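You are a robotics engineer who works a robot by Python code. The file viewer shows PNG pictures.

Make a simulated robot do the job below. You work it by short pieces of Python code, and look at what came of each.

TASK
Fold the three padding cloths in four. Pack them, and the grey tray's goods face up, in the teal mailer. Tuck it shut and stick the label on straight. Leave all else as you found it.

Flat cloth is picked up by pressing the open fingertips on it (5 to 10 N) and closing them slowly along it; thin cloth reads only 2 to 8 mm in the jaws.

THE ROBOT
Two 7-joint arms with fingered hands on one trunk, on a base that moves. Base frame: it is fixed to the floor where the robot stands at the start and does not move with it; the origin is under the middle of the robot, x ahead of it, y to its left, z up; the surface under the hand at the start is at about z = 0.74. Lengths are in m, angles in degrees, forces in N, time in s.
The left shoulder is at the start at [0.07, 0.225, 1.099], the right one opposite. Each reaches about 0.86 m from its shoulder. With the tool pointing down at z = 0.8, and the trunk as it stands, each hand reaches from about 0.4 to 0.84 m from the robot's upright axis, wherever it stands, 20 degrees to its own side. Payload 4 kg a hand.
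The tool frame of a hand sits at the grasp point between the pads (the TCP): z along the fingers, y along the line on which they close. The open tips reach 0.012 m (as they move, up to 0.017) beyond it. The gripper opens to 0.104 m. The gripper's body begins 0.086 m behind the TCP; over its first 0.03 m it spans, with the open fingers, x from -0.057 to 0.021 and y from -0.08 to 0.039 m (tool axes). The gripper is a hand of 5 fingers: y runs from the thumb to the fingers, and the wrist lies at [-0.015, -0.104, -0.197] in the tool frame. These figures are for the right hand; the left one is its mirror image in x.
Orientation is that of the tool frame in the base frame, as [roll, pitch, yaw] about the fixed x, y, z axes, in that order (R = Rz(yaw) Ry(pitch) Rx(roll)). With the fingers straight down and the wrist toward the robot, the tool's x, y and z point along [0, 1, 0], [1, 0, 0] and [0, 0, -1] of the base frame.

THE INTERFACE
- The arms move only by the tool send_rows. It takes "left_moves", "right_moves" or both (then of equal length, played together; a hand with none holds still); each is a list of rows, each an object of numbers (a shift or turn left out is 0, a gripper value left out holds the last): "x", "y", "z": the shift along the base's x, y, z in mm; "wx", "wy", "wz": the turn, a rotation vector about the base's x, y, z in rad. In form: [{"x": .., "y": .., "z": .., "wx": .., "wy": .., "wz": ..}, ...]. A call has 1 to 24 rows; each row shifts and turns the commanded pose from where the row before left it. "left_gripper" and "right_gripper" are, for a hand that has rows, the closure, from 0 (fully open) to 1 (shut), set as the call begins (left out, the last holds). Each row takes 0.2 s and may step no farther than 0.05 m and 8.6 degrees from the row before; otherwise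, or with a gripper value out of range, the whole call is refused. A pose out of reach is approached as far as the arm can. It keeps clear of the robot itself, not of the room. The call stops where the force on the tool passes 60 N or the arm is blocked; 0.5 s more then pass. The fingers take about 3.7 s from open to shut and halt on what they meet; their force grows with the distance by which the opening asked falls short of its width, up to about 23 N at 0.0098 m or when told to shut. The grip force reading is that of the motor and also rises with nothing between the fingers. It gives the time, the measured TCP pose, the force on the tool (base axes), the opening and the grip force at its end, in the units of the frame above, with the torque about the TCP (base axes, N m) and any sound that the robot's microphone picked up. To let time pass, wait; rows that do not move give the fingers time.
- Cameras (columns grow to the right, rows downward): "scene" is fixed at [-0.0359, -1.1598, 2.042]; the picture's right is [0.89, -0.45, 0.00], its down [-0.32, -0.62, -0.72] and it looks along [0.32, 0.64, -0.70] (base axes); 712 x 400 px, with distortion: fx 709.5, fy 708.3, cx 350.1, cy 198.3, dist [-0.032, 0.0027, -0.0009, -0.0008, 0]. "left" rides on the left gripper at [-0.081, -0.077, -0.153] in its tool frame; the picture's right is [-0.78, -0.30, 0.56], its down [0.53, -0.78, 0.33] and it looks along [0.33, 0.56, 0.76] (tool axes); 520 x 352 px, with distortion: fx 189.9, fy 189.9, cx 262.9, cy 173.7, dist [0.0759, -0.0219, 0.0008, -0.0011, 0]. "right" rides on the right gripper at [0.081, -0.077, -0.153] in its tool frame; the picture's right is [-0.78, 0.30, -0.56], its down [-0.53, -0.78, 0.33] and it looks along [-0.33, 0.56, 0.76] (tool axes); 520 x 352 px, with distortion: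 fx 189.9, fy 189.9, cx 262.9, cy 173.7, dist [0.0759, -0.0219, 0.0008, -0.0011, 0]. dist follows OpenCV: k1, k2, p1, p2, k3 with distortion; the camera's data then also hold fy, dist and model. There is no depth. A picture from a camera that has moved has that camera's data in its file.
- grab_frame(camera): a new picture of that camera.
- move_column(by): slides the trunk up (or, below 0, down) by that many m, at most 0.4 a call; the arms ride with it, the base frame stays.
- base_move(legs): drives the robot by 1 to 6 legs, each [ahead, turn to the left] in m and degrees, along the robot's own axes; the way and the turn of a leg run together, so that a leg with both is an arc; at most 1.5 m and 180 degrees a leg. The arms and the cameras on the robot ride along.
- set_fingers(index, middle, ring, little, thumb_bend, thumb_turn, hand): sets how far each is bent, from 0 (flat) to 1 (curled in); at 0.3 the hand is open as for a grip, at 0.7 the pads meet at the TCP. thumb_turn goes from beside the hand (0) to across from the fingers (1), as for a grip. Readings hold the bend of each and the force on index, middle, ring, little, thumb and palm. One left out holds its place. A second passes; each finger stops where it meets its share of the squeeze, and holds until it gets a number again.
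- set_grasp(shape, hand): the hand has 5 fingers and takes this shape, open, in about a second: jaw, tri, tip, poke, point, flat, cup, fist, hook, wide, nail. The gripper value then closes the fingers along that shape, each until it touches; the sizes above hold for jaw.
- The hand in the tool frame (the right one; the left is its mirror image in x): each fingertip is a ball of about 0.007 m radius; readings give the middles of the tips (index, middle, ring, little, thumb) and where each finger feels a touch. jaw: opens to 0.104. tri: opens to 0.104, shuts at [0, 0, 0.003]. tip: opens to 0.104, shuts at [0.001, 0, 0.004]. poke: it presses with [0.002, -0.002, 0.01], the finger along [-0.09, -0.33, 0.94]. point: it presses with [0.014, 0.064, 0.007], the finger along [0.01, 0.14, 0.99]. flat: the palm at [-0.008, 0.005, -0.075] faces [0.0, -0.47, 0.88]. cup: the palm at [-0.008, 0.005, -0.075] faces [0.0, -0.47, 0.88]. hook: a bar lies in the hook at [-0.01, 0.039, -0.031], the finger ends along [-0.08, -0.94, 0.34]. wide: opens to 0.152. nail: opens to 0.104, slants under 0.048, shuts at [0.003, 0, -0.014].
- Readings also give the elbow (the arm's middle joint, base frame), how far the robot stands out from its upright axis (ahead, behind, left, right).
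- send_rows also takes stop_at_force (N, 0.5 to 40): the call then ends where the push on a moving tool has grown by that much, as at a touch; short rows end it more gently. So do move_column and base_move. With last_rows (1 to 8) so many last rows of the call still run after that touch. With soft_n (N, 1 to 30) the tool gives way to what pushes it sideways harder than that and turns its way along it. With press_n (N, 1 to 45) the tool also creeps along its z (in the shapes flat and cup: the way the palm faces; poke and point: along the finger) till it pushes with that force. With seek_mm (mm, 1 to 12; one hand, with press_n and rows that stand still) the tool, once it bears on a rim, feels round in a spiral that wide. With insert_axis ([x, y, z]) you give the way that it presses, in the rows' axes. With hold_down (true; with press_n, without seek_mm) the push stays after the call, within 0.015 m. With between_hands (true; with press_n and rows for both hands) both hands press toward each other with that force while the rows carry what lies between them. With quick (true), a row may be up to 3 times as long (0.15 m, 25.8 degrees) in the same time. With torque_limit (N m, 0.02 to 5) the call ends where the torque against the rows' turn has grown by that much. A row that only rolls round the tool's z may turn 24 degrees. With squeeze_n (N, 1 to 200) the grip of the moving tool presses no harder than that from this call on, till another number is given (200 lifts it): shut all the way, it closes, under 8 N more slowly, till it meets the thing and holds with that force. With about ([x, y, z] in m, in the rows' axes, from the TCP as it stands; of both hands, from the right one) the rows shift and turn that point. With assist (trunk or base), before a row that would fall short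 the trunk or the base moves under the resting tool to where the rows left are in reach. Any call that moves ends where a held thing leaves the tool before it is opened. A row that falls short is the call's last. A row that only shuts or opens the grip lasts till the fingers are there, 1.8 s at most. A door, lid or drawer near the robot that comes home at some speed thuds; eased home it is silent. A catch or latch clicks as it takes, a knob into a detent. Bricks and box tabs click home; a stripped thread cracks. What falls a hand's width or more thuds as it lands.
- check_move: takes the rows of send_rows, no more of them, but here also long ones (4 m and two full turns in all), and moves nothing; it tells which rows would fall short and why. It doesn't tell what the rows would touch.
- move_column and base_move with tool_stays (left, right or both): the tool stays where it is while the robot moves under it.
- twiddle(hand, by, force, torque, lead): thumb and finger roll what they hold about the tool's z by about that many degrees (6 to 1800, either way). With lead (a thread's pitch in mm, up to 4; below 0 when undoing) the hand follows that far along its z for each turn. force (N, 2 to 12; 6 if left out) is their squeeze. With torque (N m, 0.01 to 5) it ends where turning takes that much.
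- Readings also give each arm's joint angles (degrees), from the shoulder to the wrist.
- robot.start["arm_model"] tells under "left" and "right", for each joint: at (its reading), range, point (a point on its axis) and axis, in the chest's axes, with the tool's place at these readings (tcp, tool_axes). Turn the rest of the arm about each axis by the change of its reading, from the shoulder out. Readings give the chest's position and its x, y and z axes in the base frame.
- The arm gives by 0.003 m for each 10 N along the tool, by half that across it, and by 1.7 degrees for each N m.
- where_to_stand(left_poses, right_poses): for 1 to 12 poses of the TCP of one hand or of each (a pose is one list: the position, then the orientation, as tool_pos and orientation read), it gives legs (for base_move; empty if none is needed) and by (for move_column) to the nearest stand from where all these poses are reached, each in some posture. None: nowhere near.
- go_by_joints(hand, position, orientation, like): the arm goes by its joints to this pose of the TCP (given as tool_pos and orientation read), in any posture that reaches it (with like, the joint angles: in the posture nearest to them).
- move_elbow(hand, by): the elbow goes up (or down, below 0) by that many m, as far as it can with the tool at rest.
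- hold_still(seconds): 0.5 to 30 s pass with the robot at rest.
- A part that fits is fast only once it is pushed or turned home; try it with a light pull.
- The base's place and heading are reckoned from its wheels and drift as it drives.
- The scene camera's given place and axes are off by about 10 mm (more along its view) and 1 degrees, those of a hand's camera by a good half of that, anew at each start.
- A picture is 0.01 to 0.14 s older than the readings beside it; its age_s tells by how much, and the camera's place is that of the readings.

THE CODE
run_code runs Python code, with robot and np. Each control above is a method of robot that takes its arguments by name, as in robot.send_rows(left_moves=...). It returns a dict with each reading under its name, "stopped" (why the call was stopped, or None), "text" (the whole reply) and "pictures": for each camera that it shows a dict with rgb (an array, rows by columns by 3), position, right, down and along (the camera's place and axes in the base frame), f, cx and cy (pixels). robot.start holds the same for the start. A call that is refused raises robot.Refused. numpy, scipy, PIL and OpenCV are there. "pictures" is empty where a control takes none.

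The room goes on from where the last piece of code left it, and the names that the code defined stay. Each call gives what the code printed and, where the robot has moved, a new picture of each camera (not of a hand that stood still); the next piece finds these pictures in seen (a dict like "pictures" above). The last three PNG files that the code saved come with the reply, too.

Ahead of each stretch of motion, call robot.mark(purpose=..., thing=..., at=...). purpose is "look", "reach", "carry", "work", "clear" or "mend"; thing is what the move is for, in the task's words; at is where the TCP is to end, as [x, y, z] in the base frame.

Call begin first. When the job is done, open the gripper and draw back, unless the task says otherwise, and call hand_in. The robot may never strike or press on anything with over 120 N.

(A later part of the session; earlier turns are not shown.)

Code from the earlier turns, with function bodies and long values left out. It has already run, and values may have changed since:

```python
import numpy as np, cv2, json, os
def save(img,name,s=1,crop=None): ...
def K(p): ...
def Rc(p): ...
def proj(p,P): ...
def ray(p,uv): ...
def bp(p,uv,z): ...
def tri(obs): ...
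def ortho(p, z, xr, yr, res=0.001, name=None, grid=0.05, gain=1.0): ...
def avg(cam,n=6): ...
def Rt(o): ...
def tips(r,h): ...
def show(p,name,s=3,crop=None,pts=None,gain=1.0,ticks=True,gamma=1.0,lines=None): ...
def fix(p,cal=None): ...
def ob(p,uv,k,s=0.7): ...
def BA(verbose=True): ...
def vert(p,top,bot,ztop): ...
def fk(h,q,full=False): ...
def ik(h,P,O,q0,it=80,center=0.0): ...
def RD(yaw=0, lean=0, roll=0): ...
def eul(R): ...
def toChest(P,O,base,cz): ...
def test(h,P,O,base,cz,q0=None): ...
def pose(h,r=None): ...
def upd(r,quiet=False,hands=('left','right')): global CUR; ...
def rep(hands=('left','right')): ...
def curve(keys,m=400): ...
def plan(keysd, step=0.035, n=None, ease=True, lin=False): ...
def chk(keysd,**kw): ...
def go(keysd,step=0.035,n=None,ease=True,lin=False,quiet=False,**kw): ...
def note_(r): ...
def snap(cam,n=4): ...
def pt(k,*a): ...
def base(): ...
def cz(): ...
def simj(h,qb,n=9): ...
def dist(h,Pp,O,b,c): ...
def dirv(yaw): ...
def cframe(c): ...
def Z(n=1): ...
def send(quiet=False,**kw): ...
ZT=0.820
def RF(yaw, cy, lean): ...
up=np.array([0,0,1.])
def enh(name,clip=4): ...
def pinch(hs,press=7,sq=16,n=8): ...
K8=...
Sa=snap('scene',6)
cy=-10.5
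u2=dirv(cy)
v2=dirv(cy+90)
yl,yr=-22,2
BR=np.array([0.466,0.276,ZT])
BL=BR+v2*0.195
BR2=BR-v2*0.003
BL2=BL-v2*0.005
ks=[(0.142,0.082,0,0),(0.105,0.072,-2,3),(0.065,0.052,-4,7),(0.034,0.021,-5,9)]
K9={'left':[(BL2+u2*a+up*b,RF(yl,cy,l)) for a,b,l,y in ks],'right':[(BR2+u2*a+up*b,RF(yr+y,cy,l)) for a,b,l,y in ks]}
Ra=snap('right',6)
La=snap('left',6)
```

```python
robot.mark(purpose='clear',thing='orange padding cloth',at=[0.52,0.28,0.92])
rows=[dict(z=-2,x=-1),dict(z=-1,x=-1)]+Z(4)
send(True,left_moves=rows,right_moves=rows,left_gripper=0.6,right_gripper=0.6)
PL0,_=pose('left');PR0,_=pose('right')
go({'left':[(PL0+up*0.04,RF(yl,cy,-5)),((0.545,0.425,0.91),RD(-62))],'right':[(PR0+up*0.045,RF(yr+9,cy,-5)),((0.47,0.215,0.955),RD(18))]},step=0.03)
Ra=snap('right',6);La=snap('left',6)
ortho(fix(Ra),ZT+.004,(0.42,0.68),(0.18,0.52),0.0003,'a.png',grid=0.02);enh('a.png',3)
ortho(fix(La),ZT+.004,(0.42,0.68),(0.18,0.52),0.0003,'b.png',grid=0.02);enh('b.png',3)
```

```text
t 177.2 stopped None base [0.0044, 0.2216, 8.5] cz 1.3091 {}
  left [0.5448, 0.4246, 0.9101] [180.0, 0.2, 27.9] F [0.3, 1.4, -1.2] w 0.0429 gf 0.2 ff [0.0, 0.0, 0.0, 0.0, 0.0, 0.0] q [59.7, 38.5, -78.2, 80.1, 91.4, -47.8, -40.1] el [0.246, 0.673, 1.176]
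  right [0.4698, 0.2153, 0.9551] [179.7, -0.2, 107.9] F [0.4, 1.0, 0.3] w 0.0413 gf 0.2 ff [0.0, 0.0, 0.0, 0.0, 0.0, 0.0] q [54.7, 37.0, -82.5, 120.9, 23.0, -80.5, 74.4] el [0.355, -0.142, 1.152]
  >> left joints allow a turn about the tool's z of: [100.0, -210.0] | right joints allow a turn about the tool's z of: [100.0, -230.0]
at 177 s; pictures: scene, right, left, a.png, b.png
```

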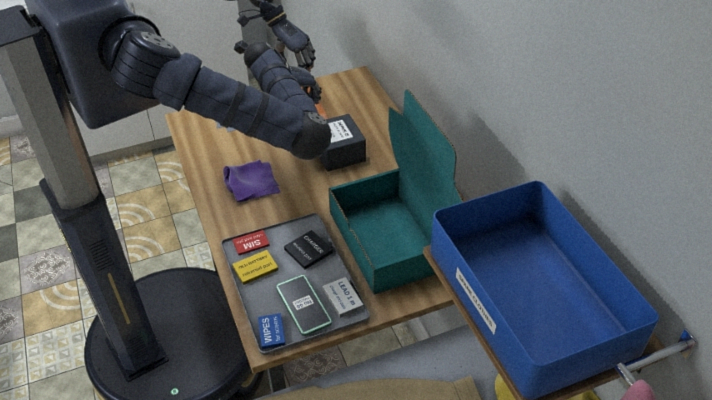

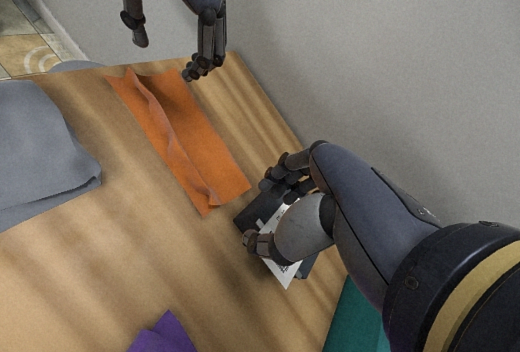

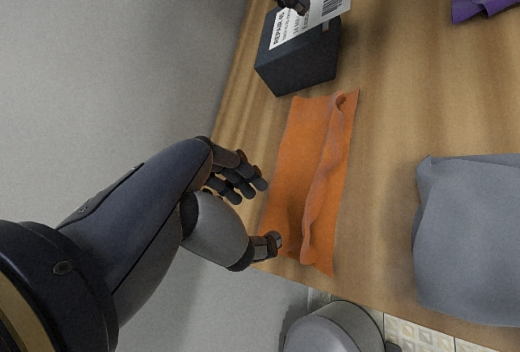

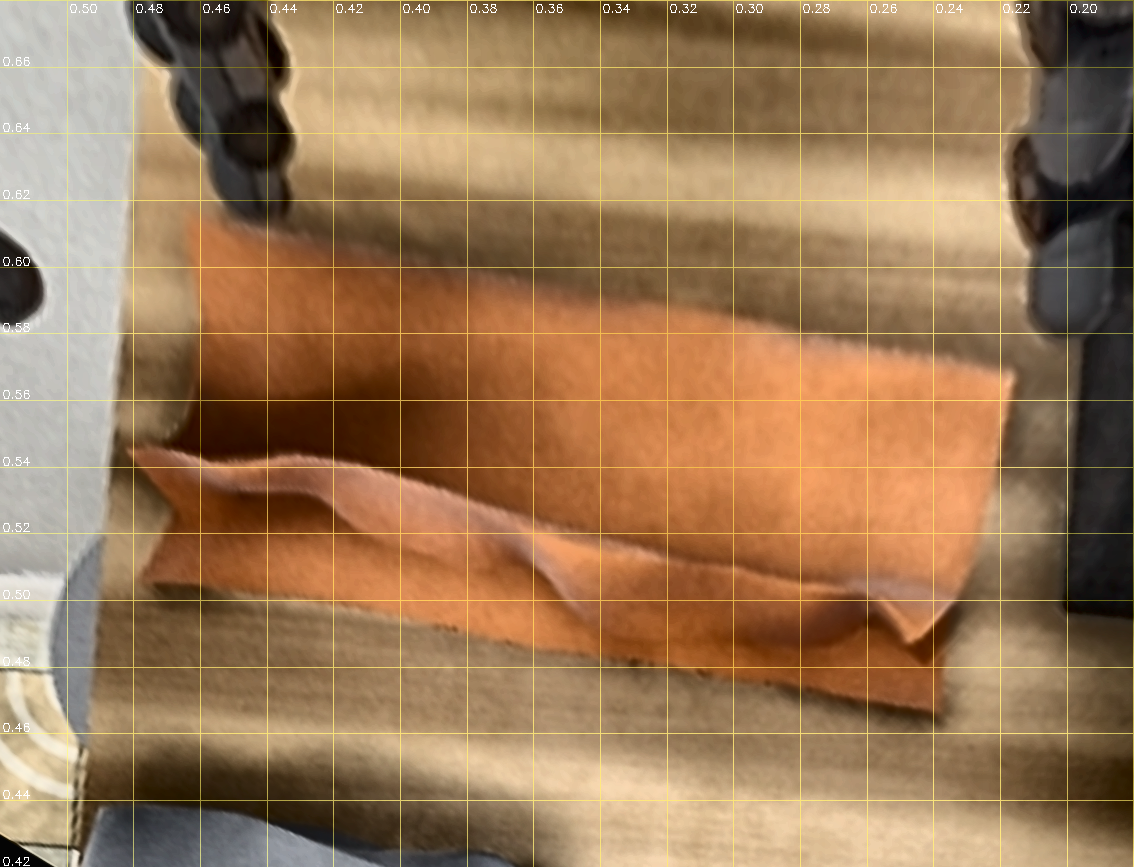

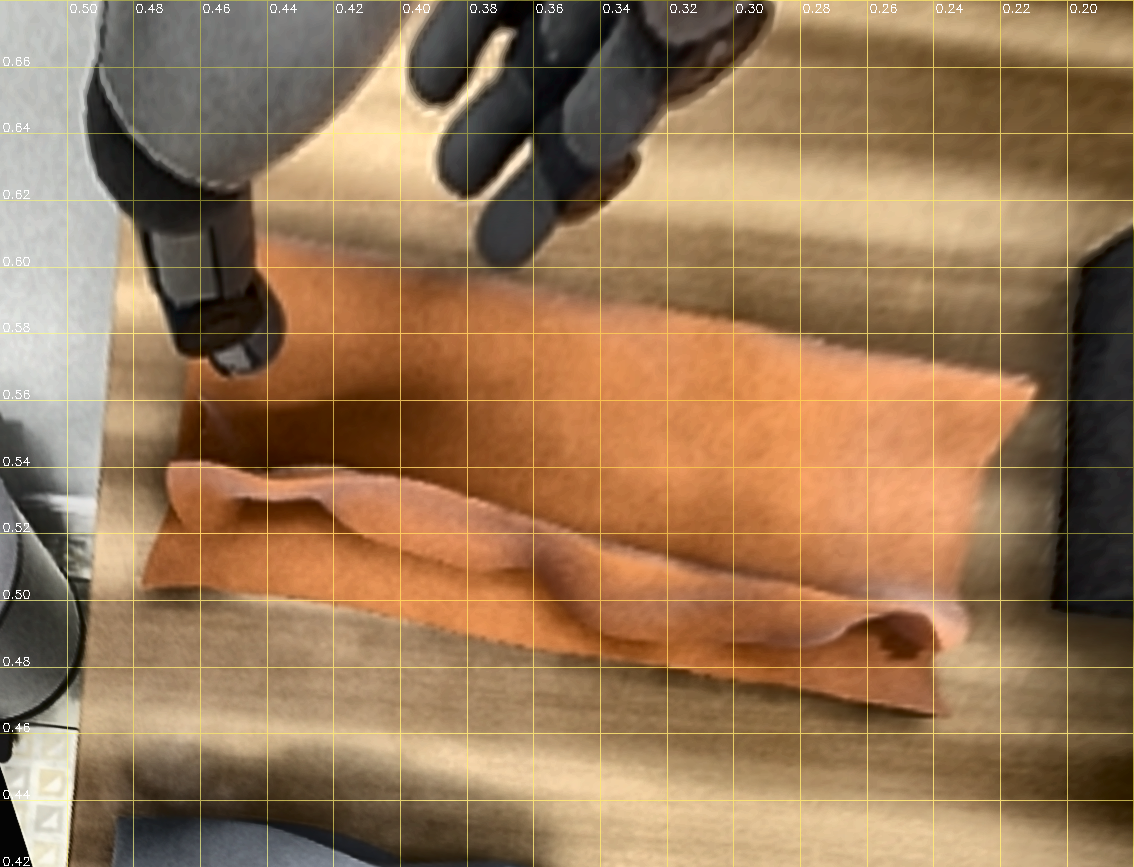

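```python
PC=np.array([0.536,0.349,ZT]); Y=-100; d=dirv(Y)
robot.mark(purpose='reach',thing='orange padding cloth',at=[*PC[:2],0.833])
K={'left':[(PC+[0.002,0.012,0.062],RD(Y+8)),(PC+up*0.016,RD(Y))],'right':[((0.39,0.17,0.955),RD(35)),((0.35,0.15,0.945),RD(50))]}
chk(K)
go(K,step=0.03,quiet=True,left_gripper=0.6)
robot.mark(purpose='work',thing='orange padding cloth',at=[0.525,0.435,0.843])
pinch(['left'],7,16,9)
r=go({'left':[(PC+up*0.06,RD(Y)),(PC+up*0.115+d*0.012,RD(Y)),((0.508,0.285,0.968),RD(-97))]},step=0.022)
Ra=snap('right');La=snap('left')
show(Ra,'a.png',5,(130,0,400,220),gamma=0.8,ticks=False);show(La,'b.png',5,(170,110,430,352),gamma=0.8,ticks=False)
```

```text
8 rows: every row is in reach
left fingertips at the last pose, as now bent (base frame): [[0.526, 0.323, 0.832], [0.542, 0.32, 0.832], [0.558, 0.317, 0.836], [0.572, 0.313, 0.849], [0.541, 0.378, 0.834]]
right fingertips at the last pose, as now bent (base frame): [[0.363, 0.175, 0.941], [0.376, 0.164, 0.941], [0.389, 0.155, 0.945], [0.401, 0.146, 0.957], [0.331, 0.128, 0.942]]
t 184.7 stopped None base [0.0044, 0.2216, 8.5] cz 1.3093 {}
  left [0.5372, 0.348, 0.8326] [179.9, -0.3, -9.9] F [2.2, 1.5, 6.8] w 0.0 gf 15.8 ff [0.0, 0.0, 0.0, 0.0, 0.0, 0.0] q [56.3, 15.6, -76.2, 49.2, 101.8, -66.0, -88.9] el [0.299, 0.56, 1.134]
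  >> left_mean force: [2.08, 1.46, 6.7] | right_mean force: [1.33, -0.08, -0.58] | left joints allow a turn about the tool's z of: [30.0, -200.0]
left [[-0.0074, 0.0053, 0.0039], [0.0111, 0.0041, 0.005], [0.0265, 0.0002, -0.0001], [0.0425, 0.0015, -0.0119], [-0.001, -0.011, 0.0032]]
t 187.1 stopped None base [0.0044, 0.2216, 8.5] cz 1.3093 {}
  left [0.5062, 0.2858, 0.9637] [-179.8, 0.3, -7.2] F [2.3, 1.9, 1.2] w 0.0 gf 15.6 ff [0.0, 0.1, 0.0, 0.0, 0.0, 0.0] q [64.4, 21.9, -76.7, 78.7, 96.9, -66.7, -58.0] el [0.307, 0.597, 1.178]
  >> left joints allow a turn about the tool's z of: [120.0, -210.0]
at 188 s; pictures: scene, right, left, a.png, b.png
```

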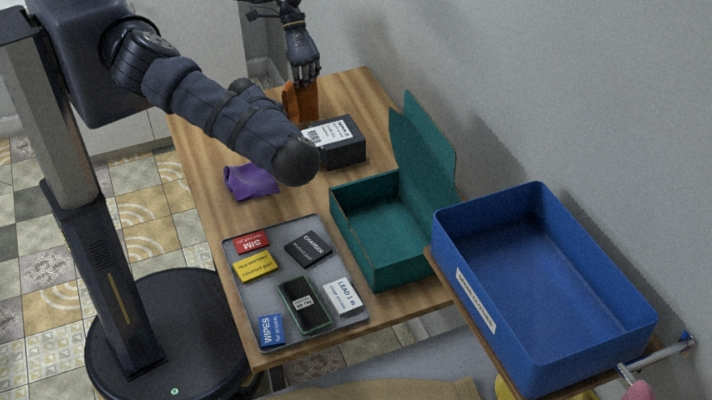

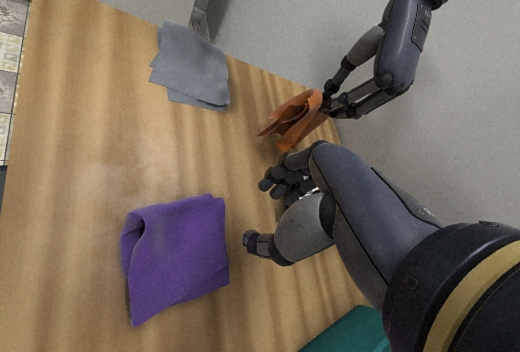

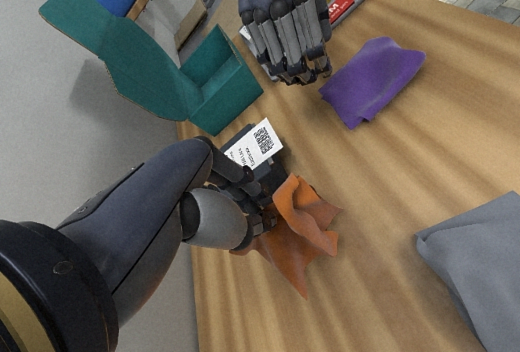

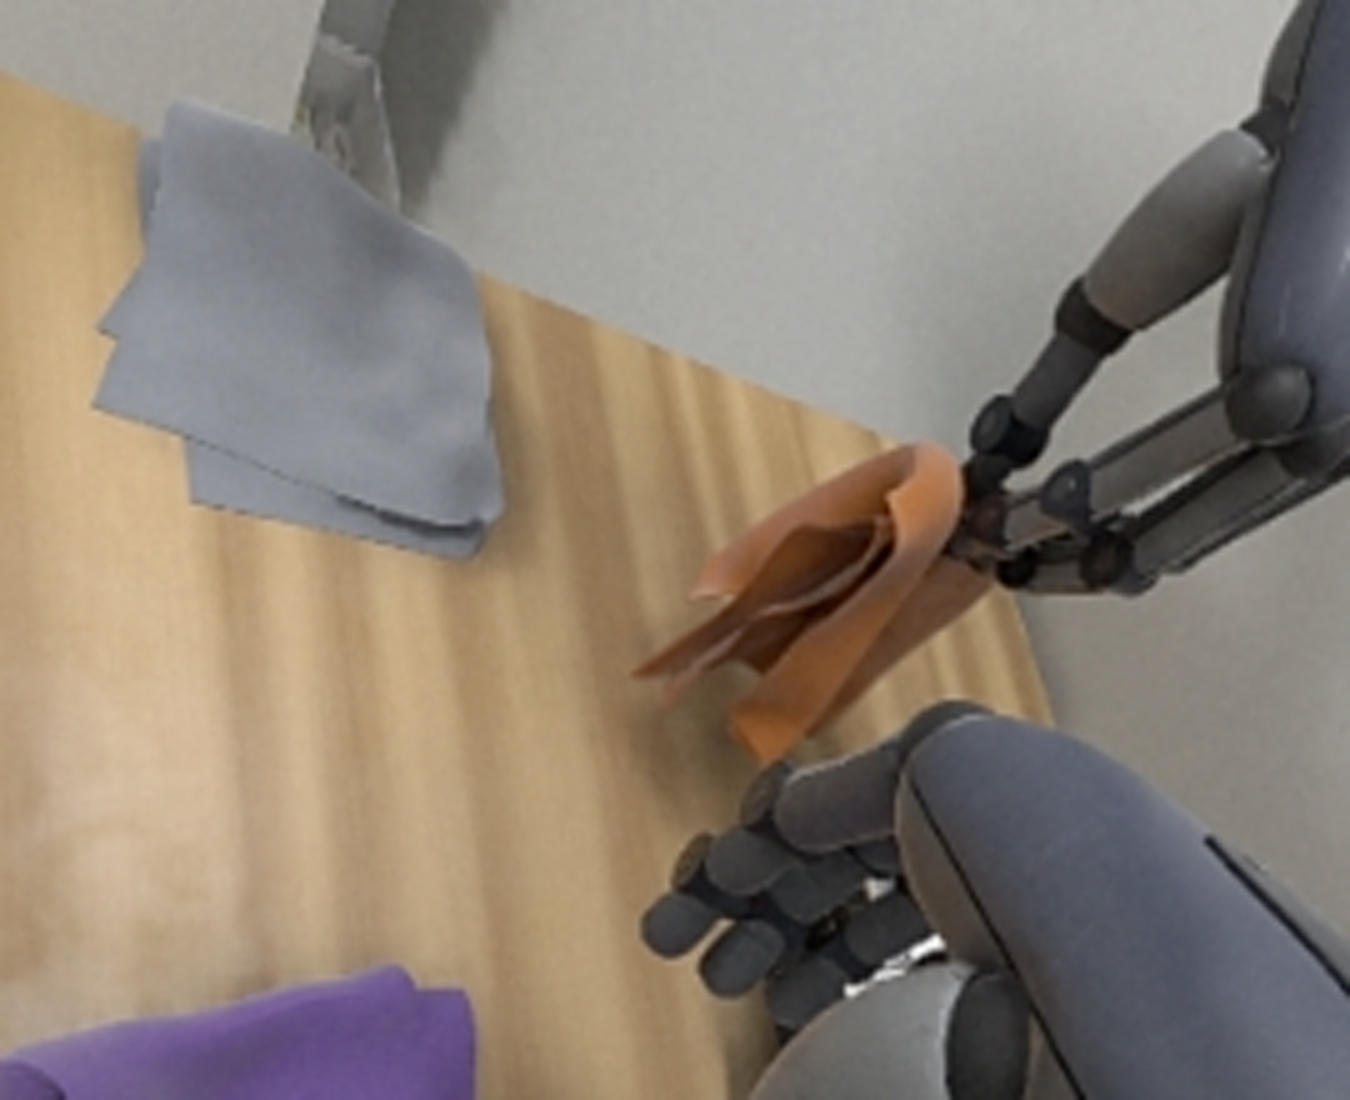

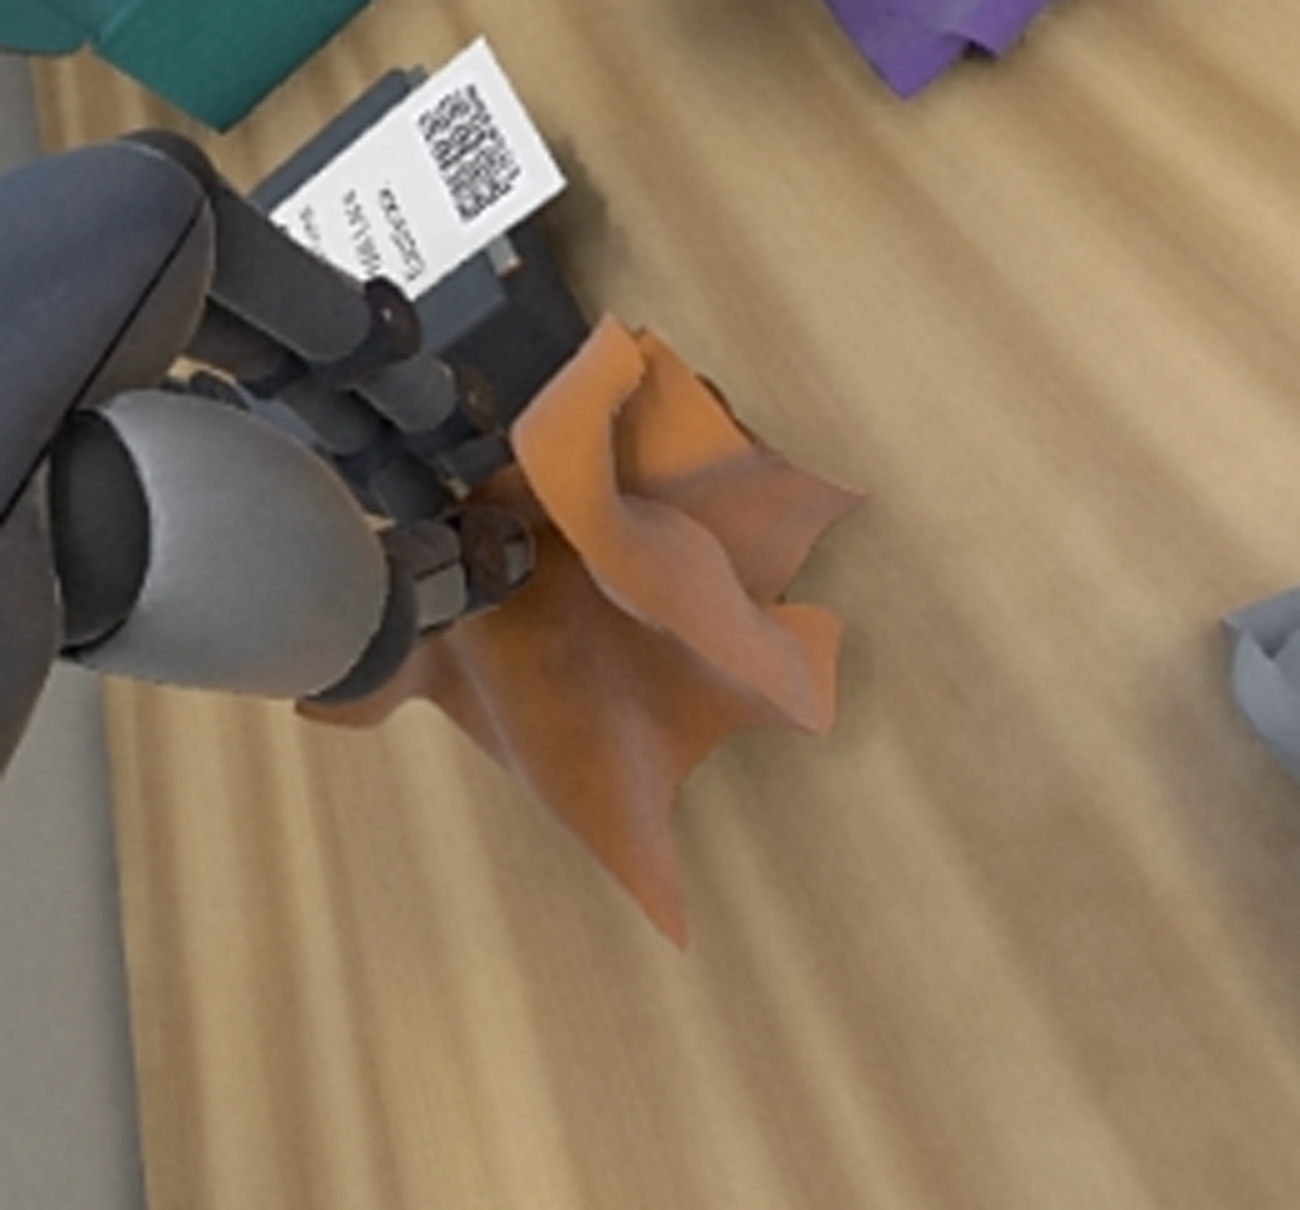

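```python
import inspect
rep()
ps=snap('scene',4); pl=snap('left',3); pr=snap('right',3)
show(ps,'s.png',s=2)
show(pl,'l.png',s=2)
show(pr,'r.png',s=2)
```

```text
t 187.1 stopped None base [0.0044, 0.2216, 8.5] cz 1.3093 {}
  left [0.5062, 0.2858, 0.9637] [-179.8, 0.3, -7.2] F [2.3, 1.9, 1.2] w 0.0 gf 15.6 ff [0.0, 0.1, 0.0, 0.0, 0.0, 0.0] q [64.4, 21.9, -76.7, 78.7, 96.9, -66.7, -58.0] el [0.307, 0.597, 1.178]
  right [0.3498, 0.1499, 0.9452] [-179.8, 0.2, 140.1] F [1.5, 0.0, -0.7] w 0.0413 gf 0.1 ff [0.0, 0.0, 0.0, 0.0, 0.0, 0.1] q [51.4, 59.8, -92.1, 139.9, 21.8, -57.0, 51.5] el [0.286, -0.245, 1.194]
at 188 s; pictures: s.png, l.png, r.png
```

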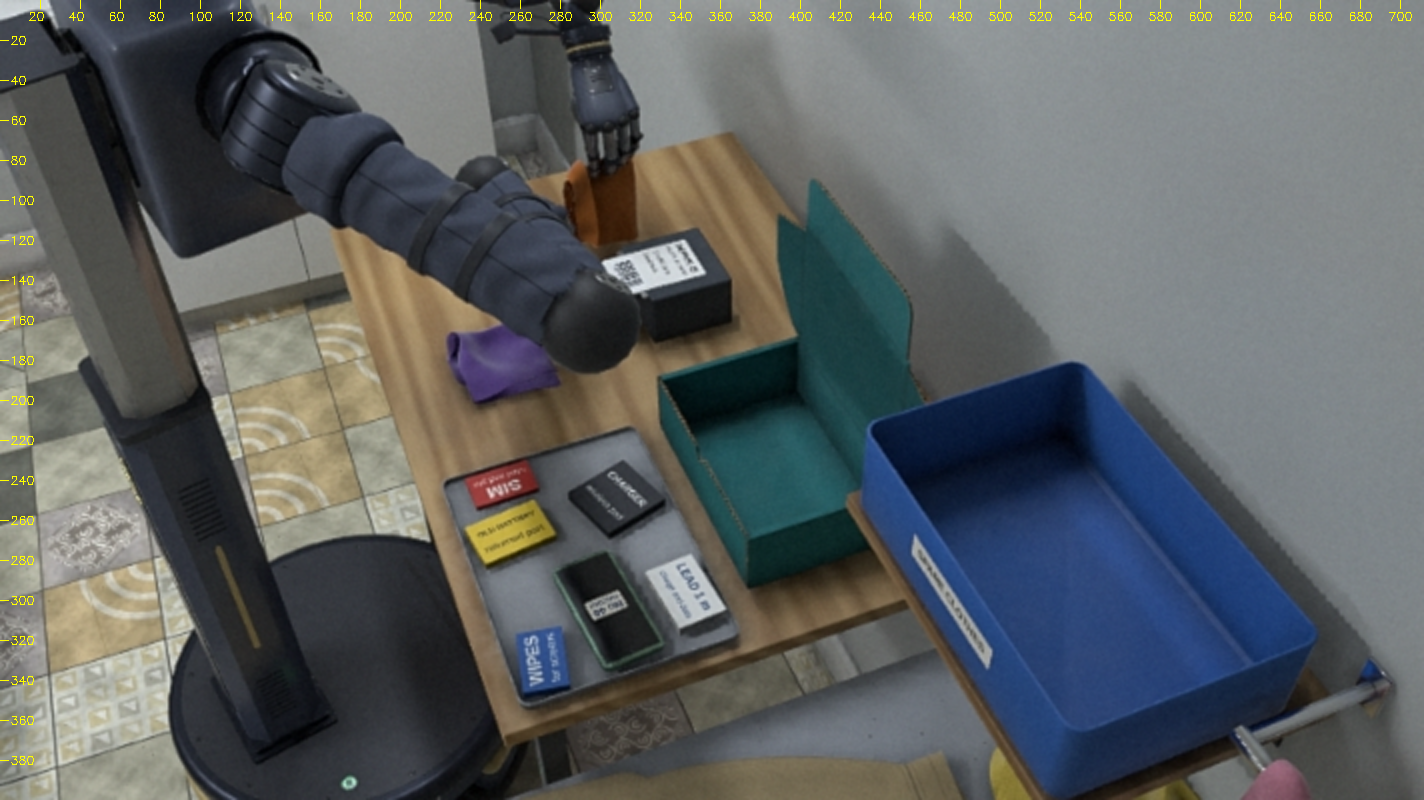

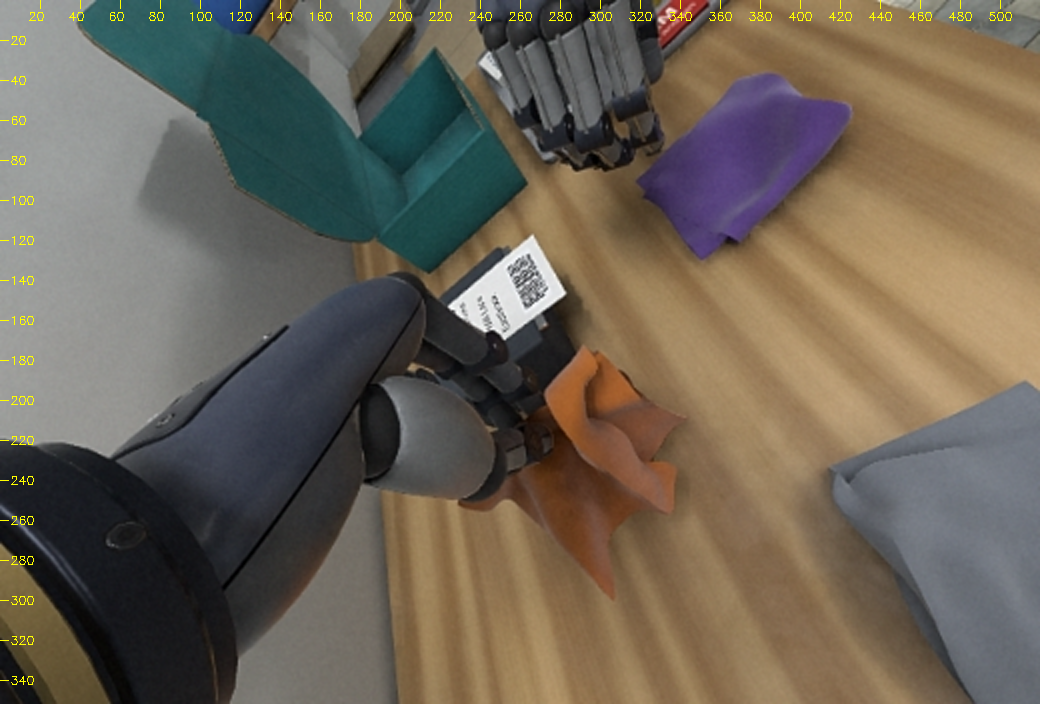

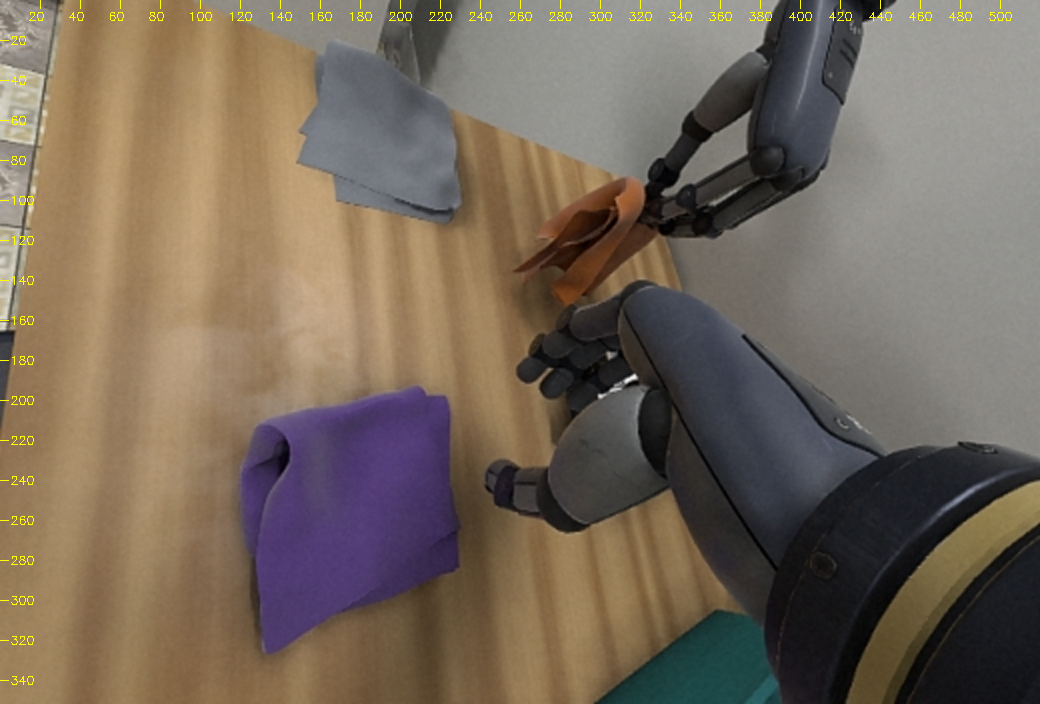

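```python
show(pl,'l.png',s=6,crop=(210,150,370,320),gamma=0.8)
show(pr,'r.png',s=8,crop=(240,70,360,170),gamma=0.8)
show(ps,'s.png',s=8,crop=(260,50,350,140),gamma=0.8)
P0,R0=pose('left')
dd=dirv(83)
keys=[]
for a,hh,ln in [(0.03,0.112,-1),(0.08,0.078,-3),(0.125,0.045,-6),(0.148,0.029,-8),(0.16,0.024,-8)]:
    Pp=np.array([P0[0],P0[1]-0.004,0])+dd*a; Pp[2]=ZT+hh
    keys.append((Pp,RD(-97,ln)))
    print(Pp.round(3))
chk({'left':keys},step=0.02)
```

```text
[0.51  0.312 0.932]
[0.516 0.361 0.898]
[0.521 0.406 0.865]
[0.524 0.429 0.849]
[0.526 0.441 0.844]
11 rows: every row is in reach
left fingertips at the last pose, as now bent (base frame): [[0.519, 0.436, 0.841], [0.537, 0.435, 0.839], [0.553, 0.438, 0.844], [0.569, 0.435, 0.856], [0.526, 0.45, 0.84]]
at 188 s; pictures: scene, l.png, r.png, s.png
```

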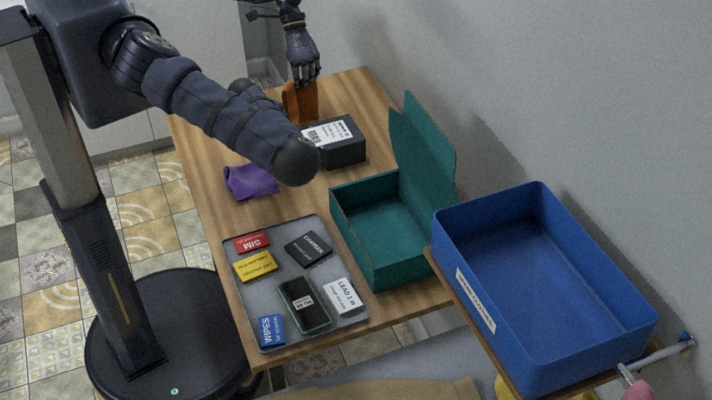

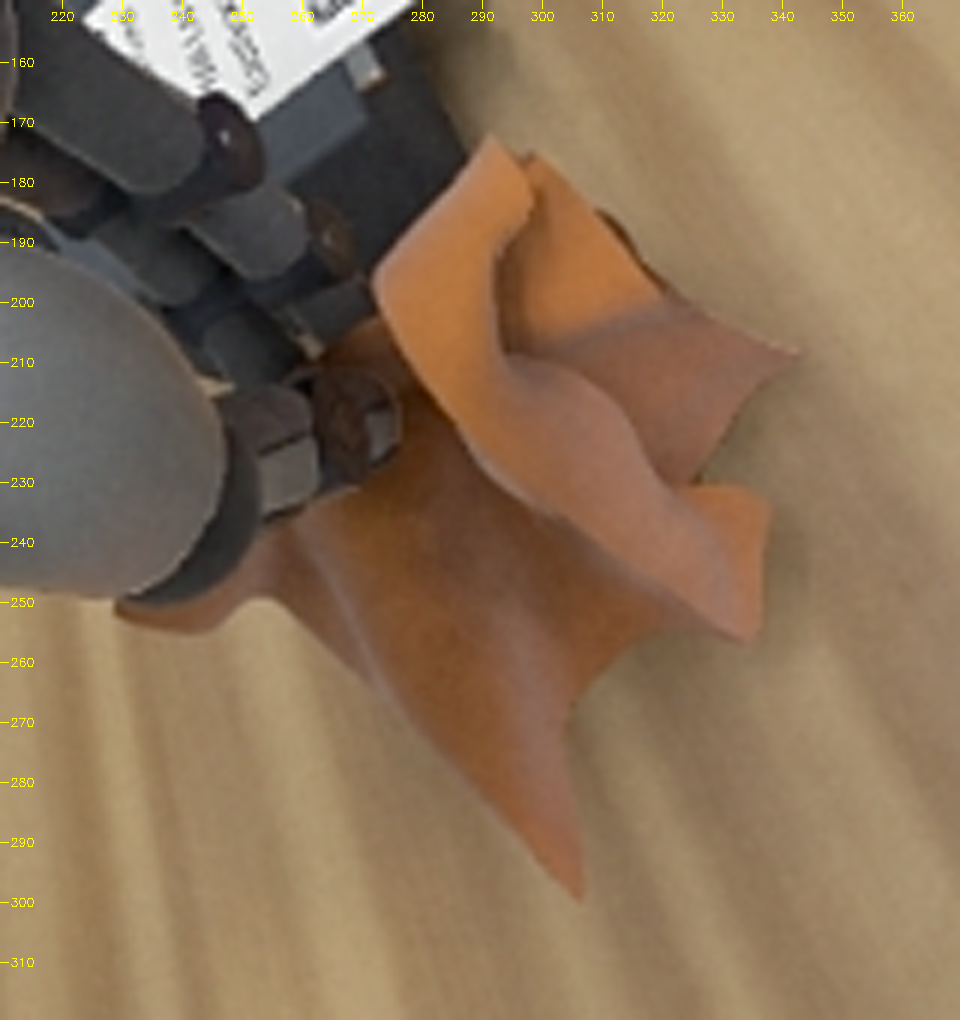

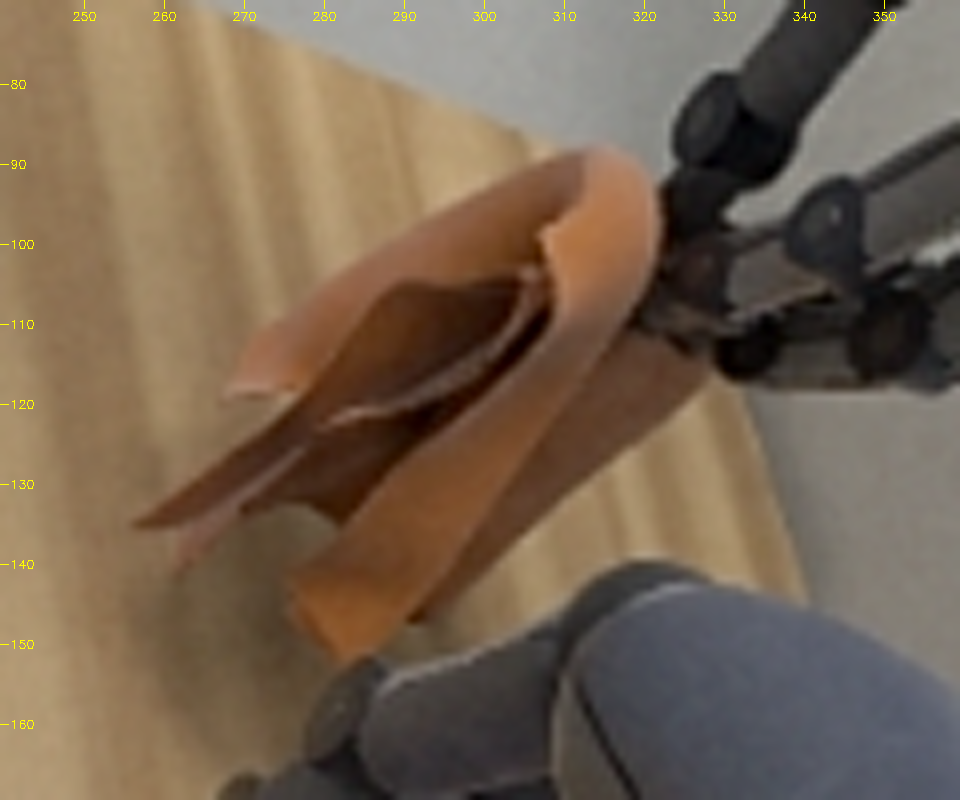

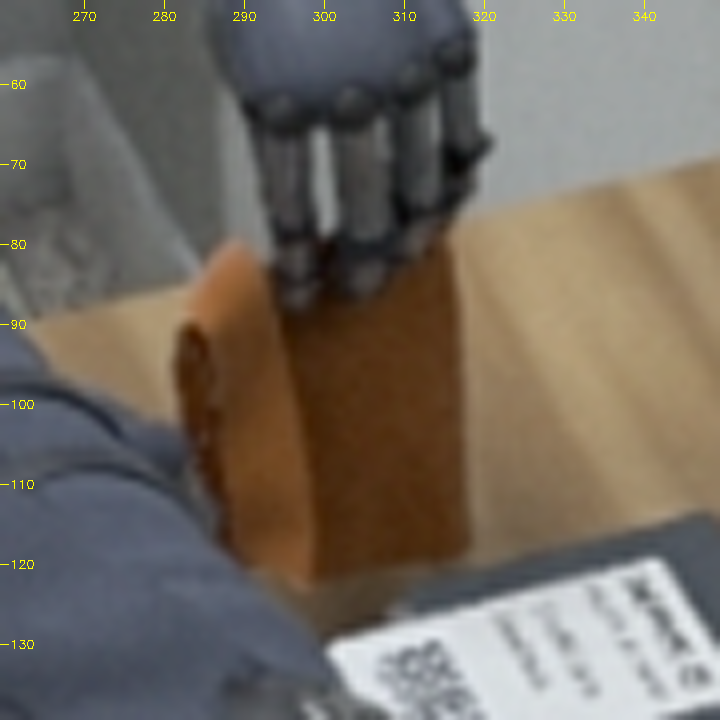

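```python
robot.mark(purpose="work",thing="orange padding cloth",at=[float(v) for v in keys[-1][0]])
r=go({'left':keys},step=0.02)
pl1=snap('left',2); pr1=snap('right',2)
show(pl1,'l.png',s=3,crop=(160,60,440,340),gamma=0.8)
show(pr1,'r.png',s=6,crop=(180,10,360,170),gamma=0.8)
```

```text
t 190.2 stopped None base [0.0044, 0.2216, 8.5] cz 1.3096 {}
  left [0.5255, 0.4408, 0.8441] [172.2, -0.2, -6.7] F [-0.2, -0.6, -0.1] w 0.0 gf 15.7 ff [0.0, 0.0, 0.1, 0.1, 0.0, 0.1] q [52.9, 26.0, -67.9, 48.8, 109.3, -72.9, -99.4] el [0.267, 0.614, 1.132]
  >> left joints allow a turn about the tool's z of: [30.0, -50.0]
at 190 s; pictures: scene, left, l.png, r.png
```

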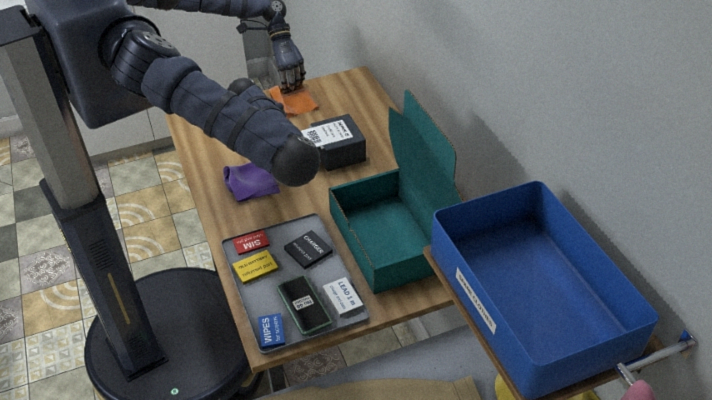

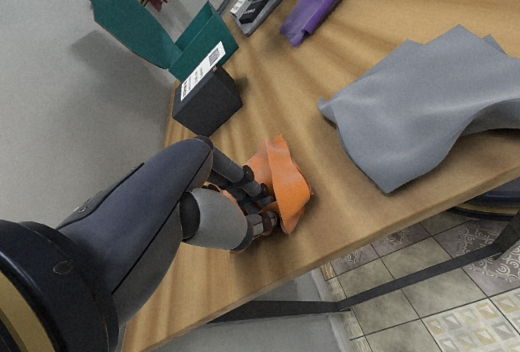

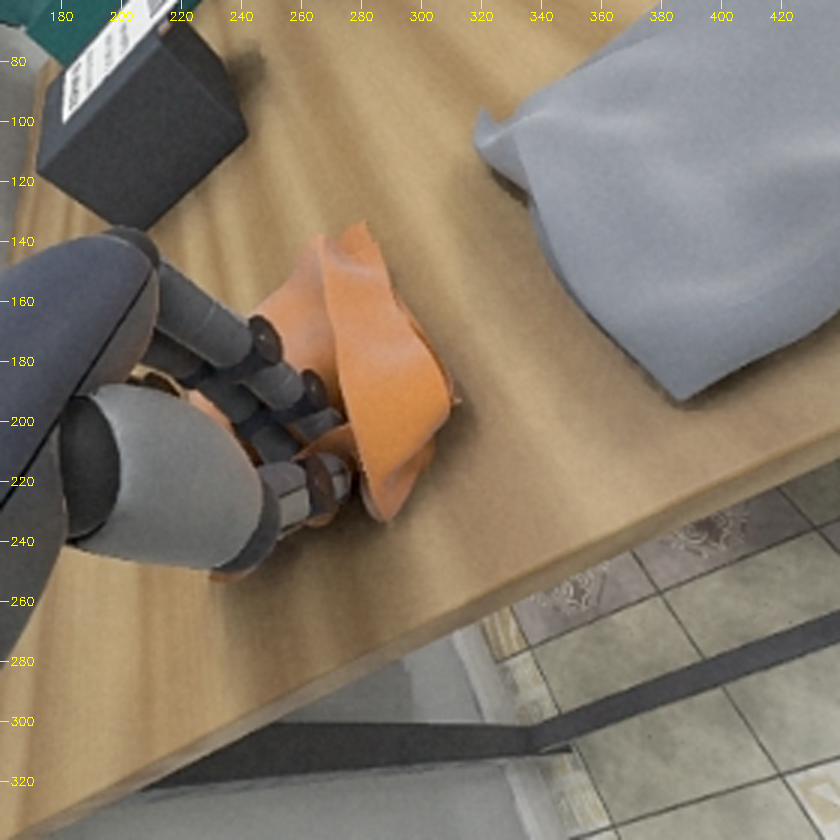

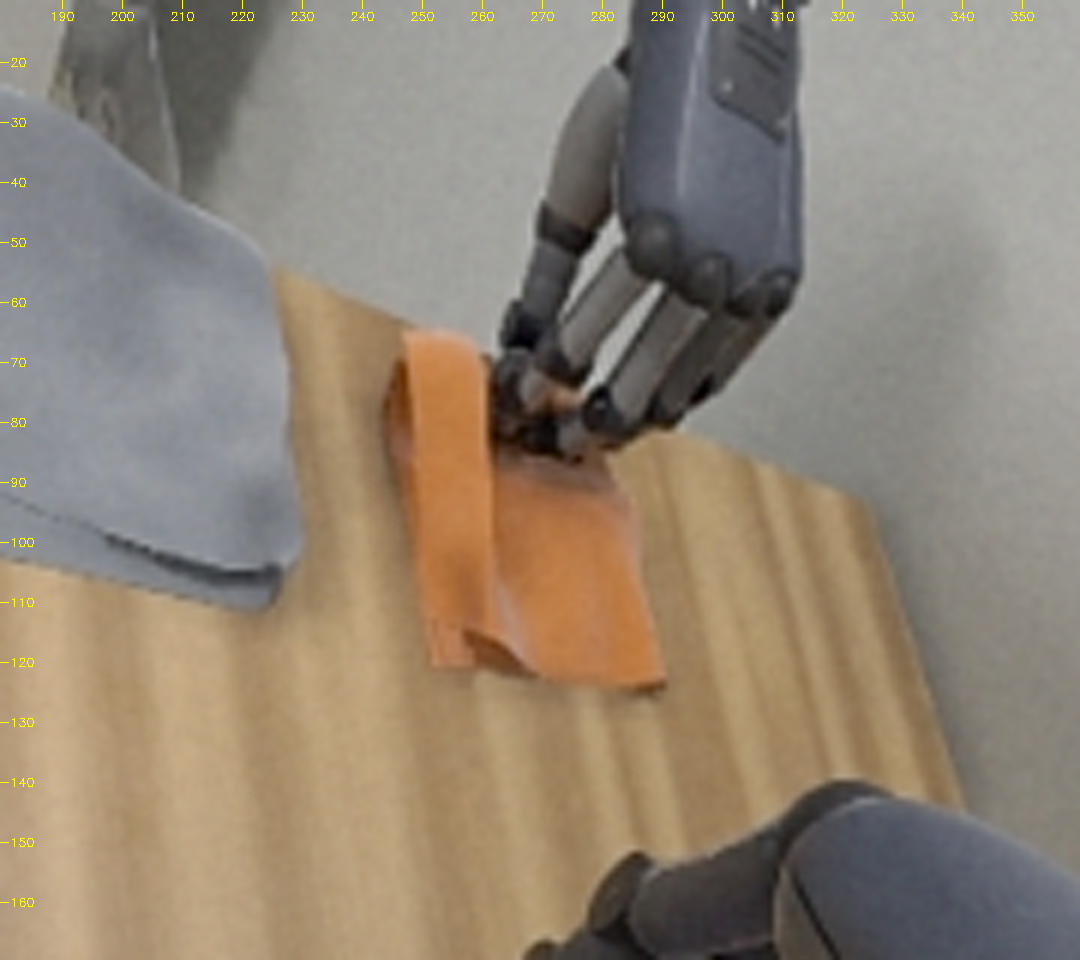

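```python
P0,R0=pose('left')
robot.mark(purpose="clear",thing="orange padding cloth",at=[float(P0[0]),float(P0[1]-0.02),0.925])
send(True,left_moves=Z(4),left_gripper=0.64)
r=go({'left':[(P0+[0,0,0.025],RD(-97,-6)),(P0+[0,-0.02,0.081],RD(-97,0))]},step=0.025)
pl1=snap('left',3); pr1=snap('right',3); ps1=snap('scene',4)
show(pl1,'l.png',s=3,crop=(160,60,440,340),gamma=0.8)
show(pr1,'r.png',s=6,crop=(180,10,360,170),gamma=0.8)
show(ps1,'s.png',s=10,crop=(255,60,345,130),gamma=0.8)
```

```text
t 193.5 stopped None base [0.0044, 0.2216, 8.5] cz 1.3083 {}
  left [0.5253, 0.421, 0.9249] [179.7, 0.3, -7.1] F [0.5, 1.7, -2.6] w 0.0365 gf 0.0 ff [0.1, 0.0, 0.0, 0.0, 0.0, 0.1] q [60.8, 31.6, -72.6, 68.6, 103.6, -72.3, -79.0] el [0.272, 0.644, 1.172]
  >> left joints allow a turn about the tool's z of: [100.0, -230.0]
at 193 s; pictures: scene, left, l.png, r.png, s.png
```

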